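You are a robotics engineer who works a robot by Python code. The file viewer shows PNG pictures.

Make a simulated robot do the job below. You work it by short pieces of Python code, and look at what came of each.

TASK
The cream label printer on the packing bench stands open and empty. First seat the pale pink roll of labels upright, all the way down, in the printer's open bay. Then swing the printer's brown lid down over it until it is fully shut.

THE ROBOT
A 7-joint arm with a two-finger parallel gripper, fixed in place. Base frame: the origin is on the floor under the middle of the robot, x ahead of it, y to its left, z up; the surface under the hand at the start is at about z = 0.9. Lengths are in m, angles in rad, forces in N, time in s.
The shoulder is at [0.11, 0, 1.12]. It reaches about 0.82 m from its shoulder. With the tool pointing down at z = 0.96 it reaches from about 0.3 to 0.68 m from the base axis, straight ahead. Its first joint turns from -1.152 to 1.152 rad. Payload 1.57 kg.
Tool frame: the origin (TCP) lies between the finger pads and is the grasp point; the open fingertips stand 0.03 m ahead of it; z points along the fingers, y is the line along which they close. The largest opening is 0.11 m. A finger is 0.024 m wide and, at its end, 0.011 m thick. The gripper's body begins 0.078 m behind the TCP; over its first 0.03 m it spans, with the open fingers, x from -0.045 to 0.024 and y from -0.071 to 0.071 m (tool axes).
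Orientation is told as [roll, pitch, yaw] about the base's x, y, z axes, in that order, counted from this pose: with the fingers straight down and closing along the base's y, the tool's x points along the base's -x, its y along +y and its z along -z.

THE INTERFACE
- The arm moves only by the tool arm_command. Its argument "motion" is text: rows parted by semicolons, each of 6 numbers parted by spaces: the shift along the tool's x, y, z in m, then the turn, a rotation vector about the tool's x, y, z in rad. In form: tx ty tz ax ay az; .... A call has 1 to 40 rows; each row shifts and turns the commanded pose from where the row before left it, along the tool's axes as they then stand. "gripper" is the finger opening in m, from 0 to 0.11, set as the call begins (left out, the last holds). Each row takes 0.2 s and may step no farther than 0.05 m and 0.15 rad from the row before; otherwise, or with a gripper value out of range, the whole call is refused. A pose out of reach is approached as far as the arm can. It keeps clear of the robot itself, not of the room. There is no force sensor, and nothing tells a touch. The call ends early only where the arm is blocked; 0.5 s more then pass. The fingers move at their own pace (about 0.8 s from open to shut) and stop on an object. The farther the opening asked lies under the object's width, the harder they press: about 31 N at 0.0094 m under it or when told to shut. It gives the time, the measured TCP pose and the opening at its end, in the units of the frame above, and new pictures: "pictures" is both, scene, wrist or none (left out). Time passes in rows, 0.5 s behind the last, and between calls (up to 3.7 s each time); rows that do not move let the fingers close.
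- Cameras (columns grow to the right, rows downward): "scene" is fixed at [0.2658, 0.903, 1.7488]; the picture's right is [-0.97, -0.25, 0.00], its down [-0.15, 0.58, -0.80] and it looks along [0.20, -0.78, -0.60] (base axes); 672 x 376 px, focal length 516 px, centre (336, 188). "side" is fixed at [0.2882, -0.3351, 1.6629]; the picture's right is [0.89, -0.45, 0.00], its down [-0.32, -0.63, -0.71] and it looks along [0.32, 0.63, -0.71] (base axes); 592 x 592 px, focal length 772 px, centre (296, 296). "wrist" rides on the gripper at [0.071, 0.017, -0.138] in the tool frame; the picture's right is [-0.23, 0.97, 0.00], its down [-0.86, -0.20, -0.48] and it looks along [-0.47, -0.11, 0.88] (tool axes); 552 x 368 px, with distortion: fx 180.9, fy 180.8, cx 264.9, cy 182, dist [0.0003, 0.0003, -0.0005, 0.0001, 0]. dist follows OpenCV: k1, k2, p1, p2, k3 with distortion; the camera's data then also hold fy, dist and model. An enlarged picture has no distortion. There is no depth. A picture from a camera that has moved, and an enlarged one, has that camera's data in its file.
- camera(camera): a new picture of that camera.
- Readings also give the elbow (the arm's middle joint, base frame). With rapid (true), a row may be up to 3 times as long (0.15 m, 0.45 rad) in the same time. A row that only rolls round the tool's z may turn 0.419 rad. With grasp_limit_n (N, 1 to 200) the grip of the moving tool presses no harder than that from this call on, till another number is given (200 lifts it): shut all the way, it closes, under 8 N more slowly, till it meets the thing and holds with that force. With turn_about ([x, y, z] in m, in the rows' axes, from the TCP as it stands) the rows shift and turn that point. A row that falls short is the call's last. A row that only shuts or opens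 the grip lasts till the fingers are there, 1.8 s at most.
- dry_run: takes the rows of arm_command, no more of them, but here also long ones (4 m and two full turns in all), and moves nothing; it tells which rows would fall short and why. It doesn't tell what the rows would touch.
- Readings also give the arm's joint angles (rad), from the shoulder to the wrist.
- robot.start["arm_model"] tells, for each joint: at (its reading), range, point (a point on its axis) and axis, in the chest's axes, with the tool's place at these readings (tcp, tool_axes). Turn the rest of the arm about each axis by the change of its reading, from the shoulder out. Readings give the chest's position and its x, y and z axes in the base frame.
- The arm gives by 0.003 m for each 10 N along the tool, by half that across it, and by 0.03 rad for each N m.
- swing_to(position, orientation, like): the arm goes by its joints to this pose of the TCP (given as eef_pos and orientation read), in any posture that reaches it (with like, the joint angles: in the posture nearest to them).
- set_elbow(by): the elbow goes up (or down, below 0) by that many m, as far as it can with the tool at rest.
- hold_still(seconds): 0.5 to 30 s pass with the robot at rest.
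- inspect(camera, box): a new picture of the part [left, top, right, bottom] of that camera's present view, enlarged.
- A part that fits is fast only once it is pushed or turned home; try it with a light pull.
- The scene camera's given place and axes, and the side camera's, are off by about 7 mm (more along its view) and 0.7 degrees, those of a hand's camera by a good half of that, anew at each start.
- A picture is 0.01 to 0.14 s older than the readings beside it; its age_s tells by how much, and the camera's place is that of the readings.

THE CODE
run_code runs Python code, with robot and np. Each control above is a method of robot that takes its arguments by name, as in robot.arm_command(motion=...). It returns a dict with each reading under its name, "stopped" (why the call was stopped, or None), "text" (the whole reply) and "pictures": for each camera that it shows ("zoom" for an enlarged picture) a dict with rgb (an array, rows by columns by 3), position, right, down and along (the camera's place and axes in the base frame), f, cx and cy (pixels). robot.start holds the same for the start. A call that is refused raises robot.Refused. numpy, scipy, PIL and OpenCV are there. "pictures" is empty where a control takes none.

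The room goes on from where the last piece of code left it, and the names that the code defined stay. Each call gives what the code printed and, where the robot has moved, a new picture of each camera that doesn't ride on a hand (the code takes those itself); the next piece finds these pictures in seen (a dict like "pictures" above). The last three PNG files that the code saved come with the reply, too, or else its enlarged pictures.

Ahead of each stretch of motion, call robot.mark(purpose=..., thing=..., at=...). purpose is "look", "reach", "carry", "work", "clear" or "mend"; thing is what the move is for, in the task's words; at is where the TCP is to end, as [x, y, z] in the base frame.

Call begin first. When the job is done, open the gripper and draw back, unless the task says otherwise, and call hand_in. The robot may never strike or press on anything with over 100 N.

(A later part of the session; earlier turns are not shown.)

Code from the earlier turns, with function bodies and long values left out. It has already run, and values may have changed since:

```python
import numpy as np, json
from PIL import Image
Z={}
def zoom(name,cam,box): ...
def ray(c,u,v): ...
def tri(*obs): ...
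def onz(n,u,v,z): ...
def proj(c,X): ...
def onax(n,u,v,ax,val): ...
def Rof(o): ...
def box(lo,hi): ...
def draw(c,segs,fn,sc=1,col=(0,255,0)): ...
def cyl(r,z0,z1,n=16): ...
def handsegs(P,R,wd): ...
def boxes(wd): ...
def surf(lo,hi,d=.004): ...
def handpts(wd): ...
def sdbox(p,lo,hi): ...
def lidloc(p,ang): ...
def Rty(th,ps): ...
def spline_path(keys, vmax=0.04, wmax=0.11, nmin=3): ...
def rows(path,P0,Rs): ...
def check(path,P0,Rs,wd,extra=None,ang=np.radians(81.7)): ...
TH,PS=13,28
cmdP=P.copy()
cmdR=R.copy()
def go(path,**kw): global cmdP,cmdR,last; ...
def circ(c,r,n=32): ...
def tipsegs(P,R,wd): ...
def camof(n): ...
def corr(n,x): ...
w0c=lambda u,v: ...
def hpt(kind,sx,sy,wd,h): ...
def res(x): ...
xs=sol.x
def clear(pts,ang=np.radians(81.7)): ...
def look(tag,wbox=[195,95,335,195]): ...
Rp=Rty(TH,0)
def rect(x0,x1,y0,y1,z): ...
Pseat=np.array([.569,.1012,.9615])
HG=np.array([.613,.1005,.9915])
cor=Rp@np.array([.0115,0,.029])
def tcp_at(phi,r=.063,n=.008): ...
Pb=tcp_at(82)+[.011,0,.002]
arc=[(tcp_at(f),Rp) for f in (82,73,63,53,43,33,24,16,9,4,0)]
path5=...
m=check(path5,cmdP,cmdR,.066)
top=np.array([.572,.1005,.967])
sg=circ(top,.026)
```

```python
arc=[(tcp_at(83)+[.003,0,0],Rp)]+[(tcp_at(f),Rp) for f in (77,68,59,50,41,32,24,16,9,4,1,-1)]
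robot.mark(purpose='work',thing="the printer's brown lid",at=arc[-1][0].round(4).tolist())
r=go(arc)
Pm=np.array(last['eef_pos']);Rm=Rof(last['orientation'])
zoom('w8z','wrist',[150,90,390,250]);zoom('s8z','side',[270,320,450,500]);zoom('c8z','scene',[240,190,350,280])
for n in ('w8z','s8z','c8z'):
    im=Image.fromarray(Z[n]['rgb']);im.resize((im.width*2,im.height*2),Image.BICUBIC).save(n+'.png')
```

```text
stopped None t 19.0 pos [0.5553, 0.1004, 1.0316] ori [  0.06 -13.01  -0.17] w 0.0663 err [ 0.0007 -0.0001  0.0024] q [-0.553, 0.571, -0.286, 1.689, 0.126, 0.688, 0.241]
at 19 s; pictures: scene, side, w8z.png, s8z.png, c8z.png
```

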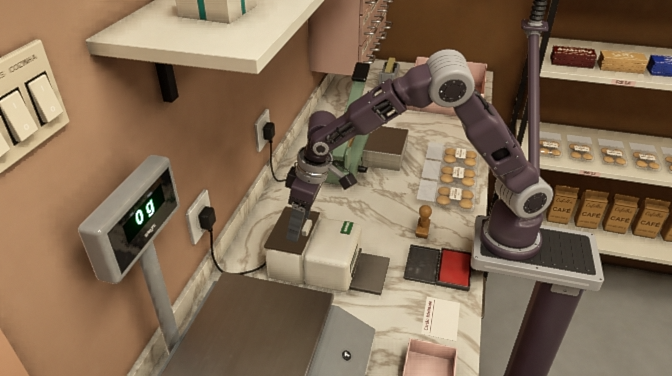

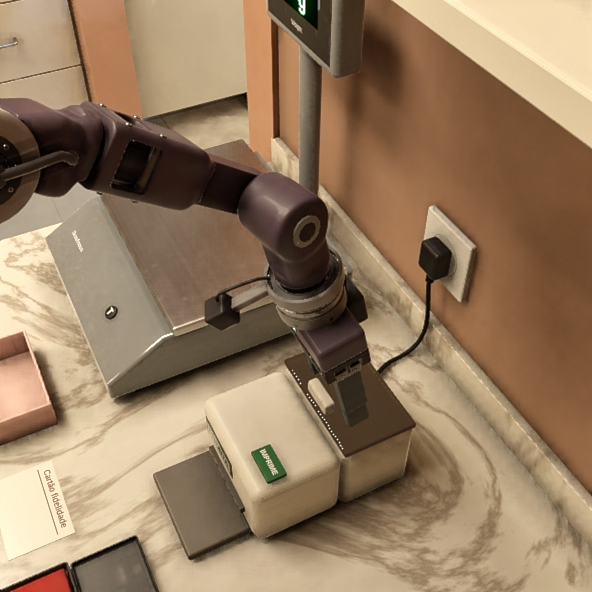

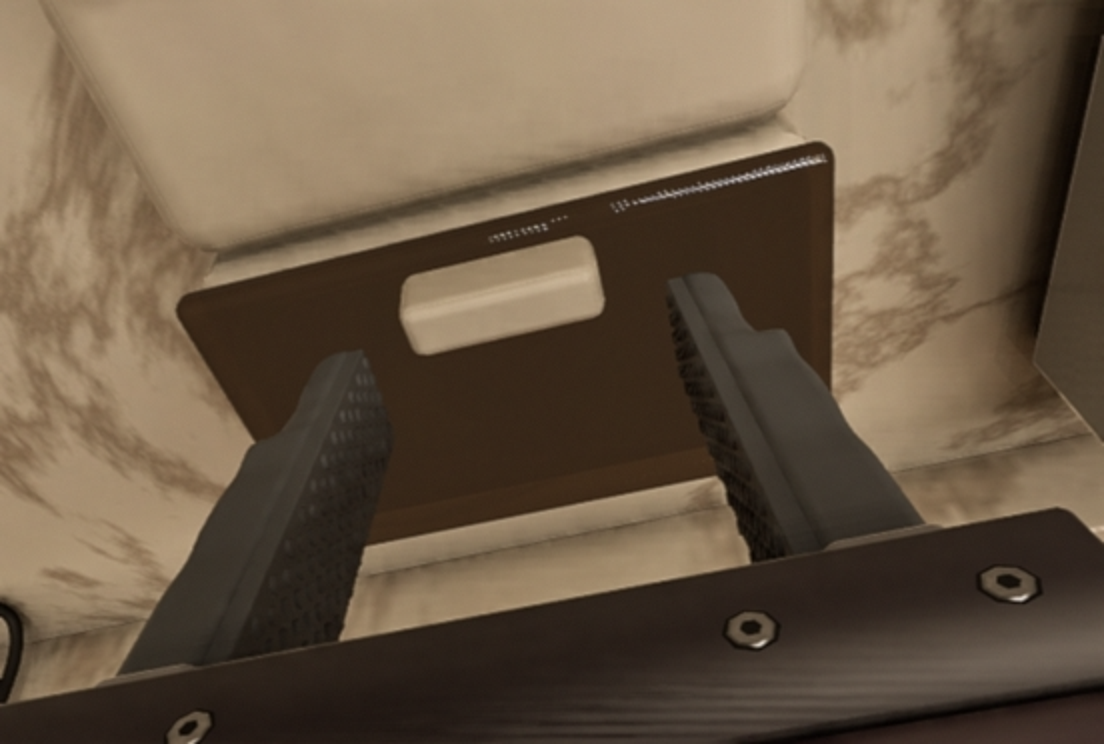

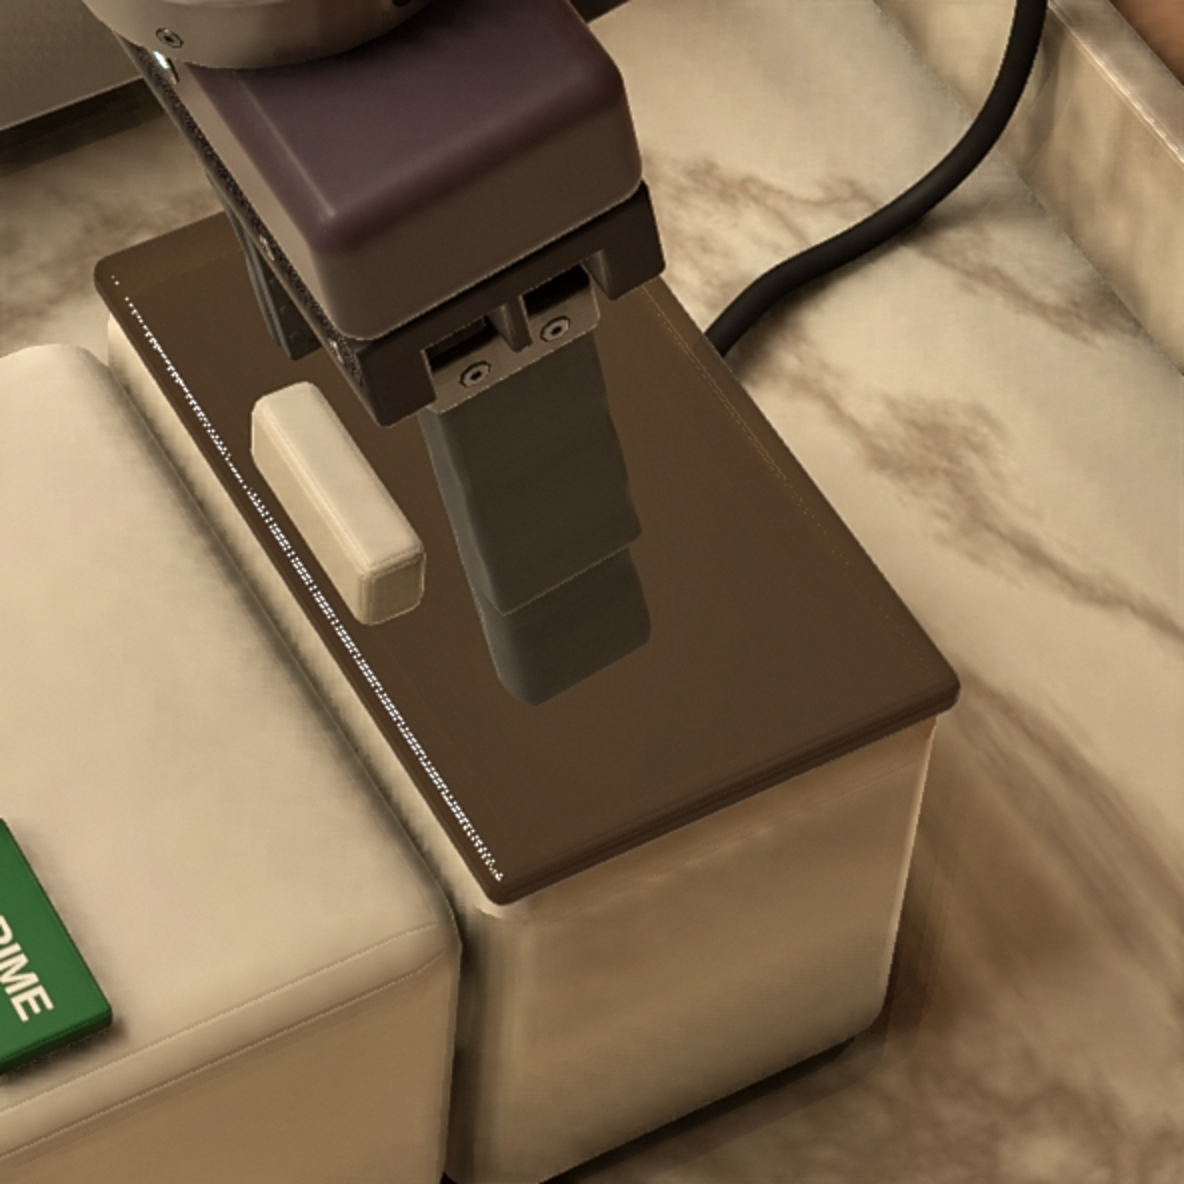

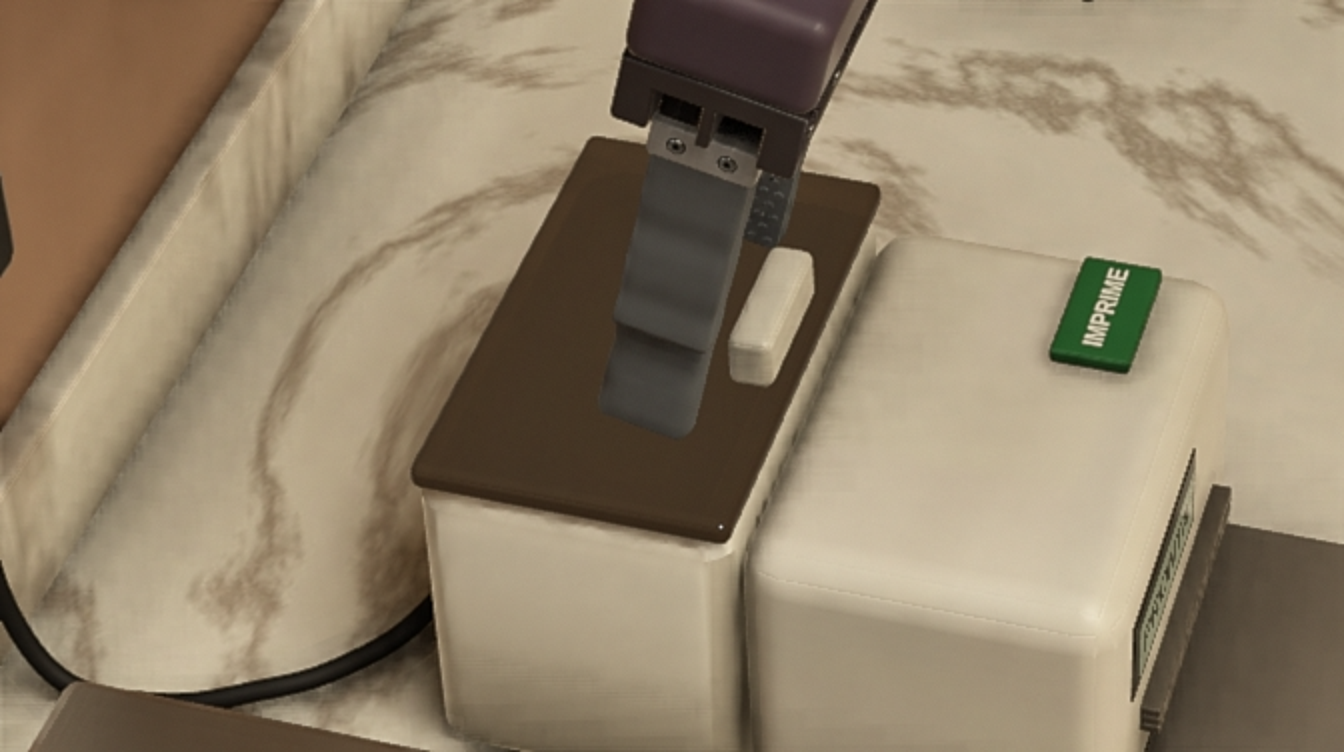

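```python
for n in ('s8z','c8z','w8z'): Z[n+'_c']=corr(n,xs)
h=lambda n,u,v:(n+'_c',u/2,v/2)
print('front -y',tri(h('s8z',501,888),h('c8z',874,192),h('w8z',186,304)))
print('front +y',tri(h('s8z',103,272),h('c8z',722,530),h('w8z',825,151)))
print('rear -y',tri(h('s8z',950,694),h('c8z',597,146)))
# slope of the side edges, each on its own y plane
for n,y,a,b in [('s8z_c',.0315,(520,899),(945,711)),('c8z_c',.1695,(430,488),(715,541))]:
    A=onax(n,a[0]/2,a[1]/2,1,y);B=onax(n,b[0]/2,b[1]/2,1,y);print(n,A,B,np.degrees(np.arctan((A[2]-B[2])/(B[0]-A[0]))))
zoom('s9z','side',[330,410,430,510]);zoom('c9z','scene',[255,235,330,277])
```

```text
front -y (array([0.5321, 0.0323, 0.9962]), [0.0002, 0.0004, 0.0006])
front +y (array([0.532 , 0.1683, 0.9963]), [0.0003, 0.0005, 0.0005])
rear -y (array([0.6128, 0.0321, 0.9959]), [0.0002, 0.0002])
s8z_c [0.5352 0.0315 0.9925] [0.612  0.0315 0.9927] -0.14920742185671562
c8z_c [0.6098 0.1695 0.9931] [0.534  0.1695 0.9933] 0.15117584842489187
at 19 s; pictures: s9z.png, c9z.png
```

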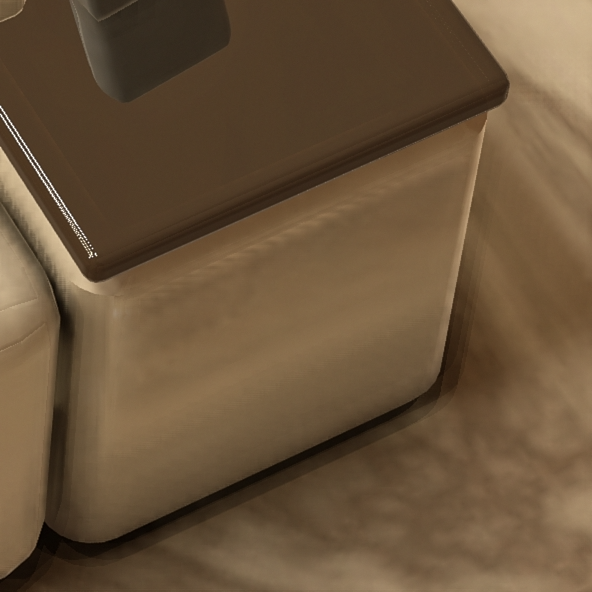

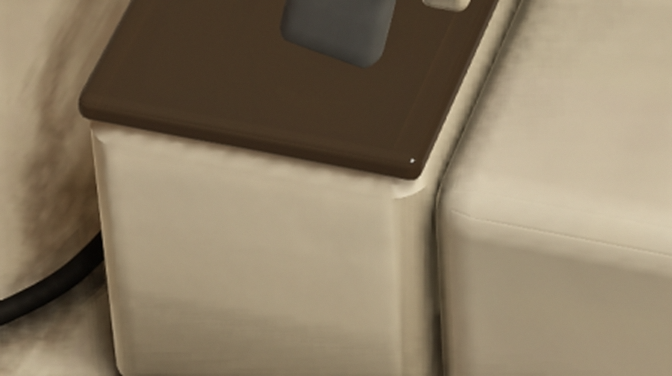

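```python
Pend=np.array([.47,.1005,1.17])
path6=spline_path([(cmdP,TH,0),(cmdP+[-.004,0,.06],TH,0),(Pend,TH,0)],vmax=.035)
robot.mark(purpose='clear',thing="the printer's brown lid",at=Pend.tolist())
r=go(path6,gripper=0.11)
zoom('s10z','side',[270,320,450,500]);zoom('c10z','scene',[240,190,350,280]);zoom('w10z','wrist',[150,80,390,240])
for n in ('s10z','c10z'):
    im=Image.fromarray(Z[n]['rgb']);im.resize((im.width*2,im.height*2),Image.BICUBIC).save(n+'b.png')
```

```text
stopped None t 20.8 pos [0.4696, 0.0989, 1.1703] ori [  0.06 -13.12  -0.17] w 0.1099 err [-0.0004 -0.0016  0.0003] q [-0.77, 0.171, -0.37, 1.73, -0.033, 1.04, 0.429]
at 21 s; pictures: scene, side, w10z.png, s10zb.png, c10zb.png
```

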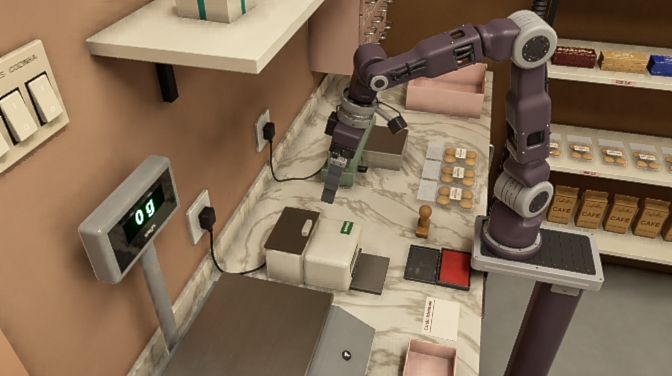

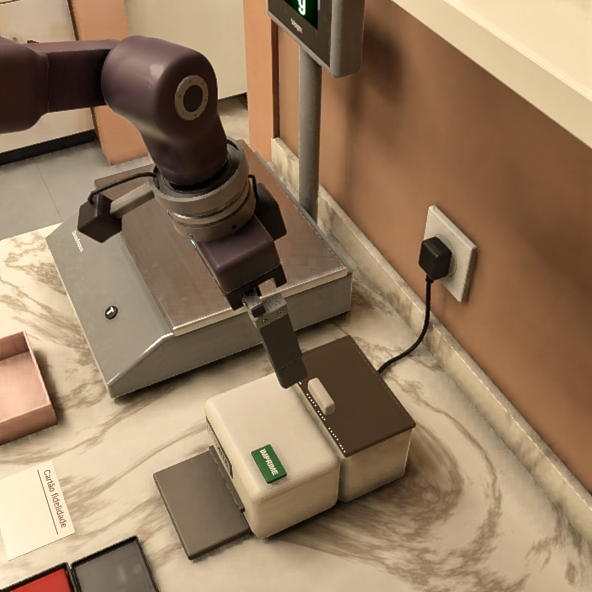

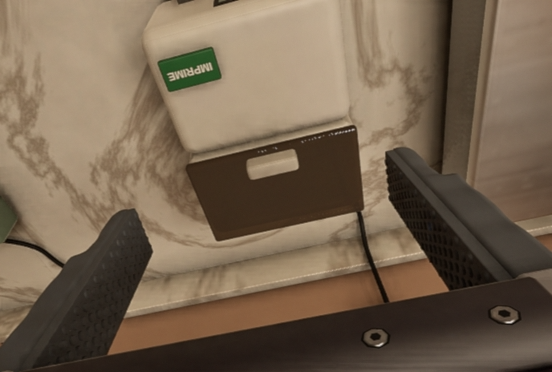

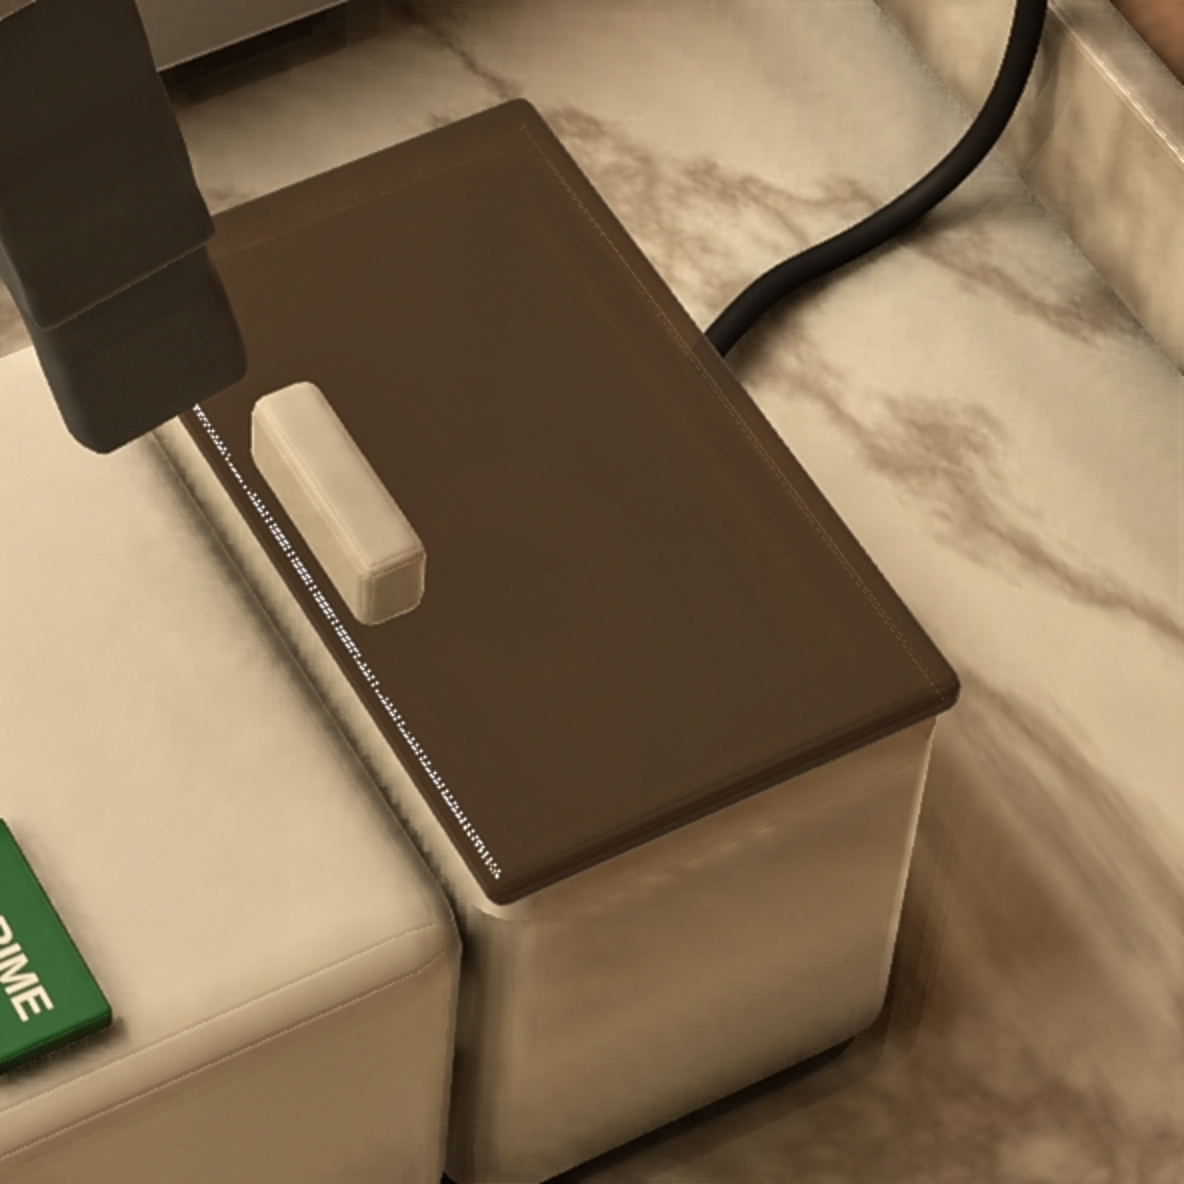

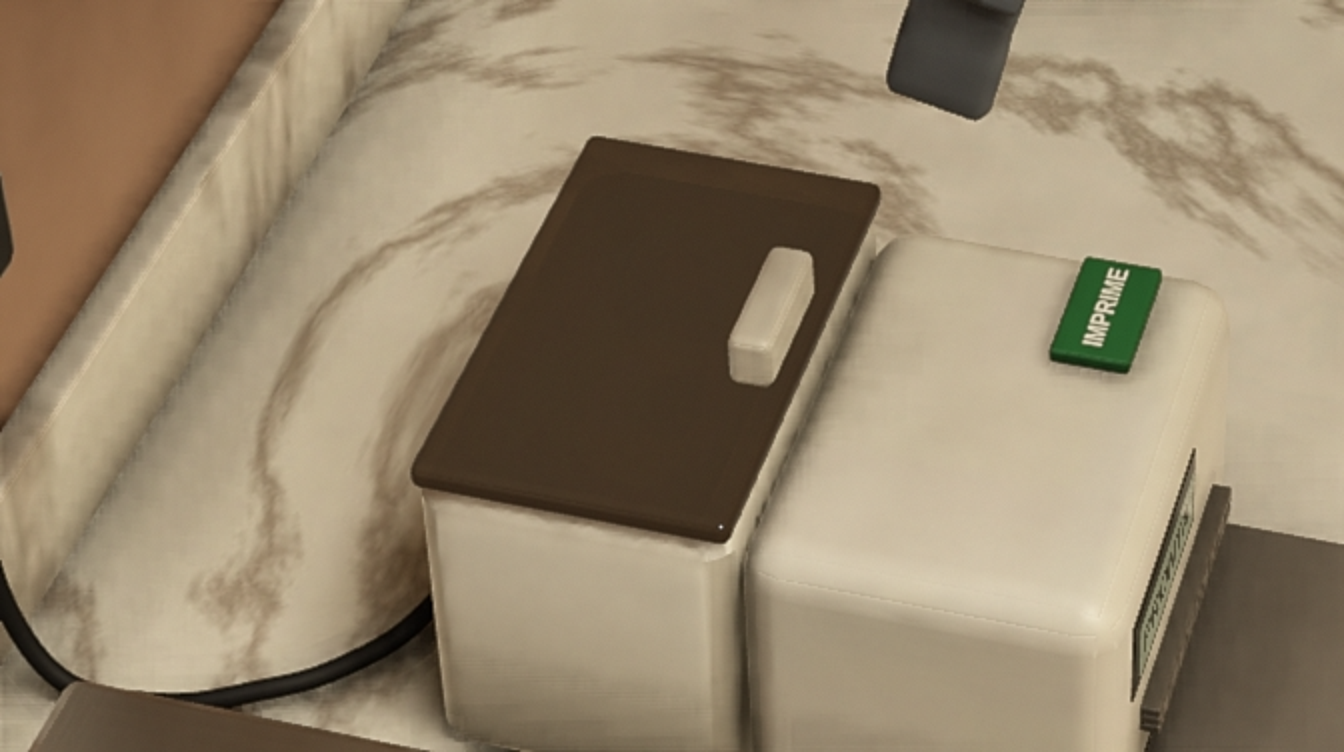

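Request:
hand_in()

```text
Handed in.
```

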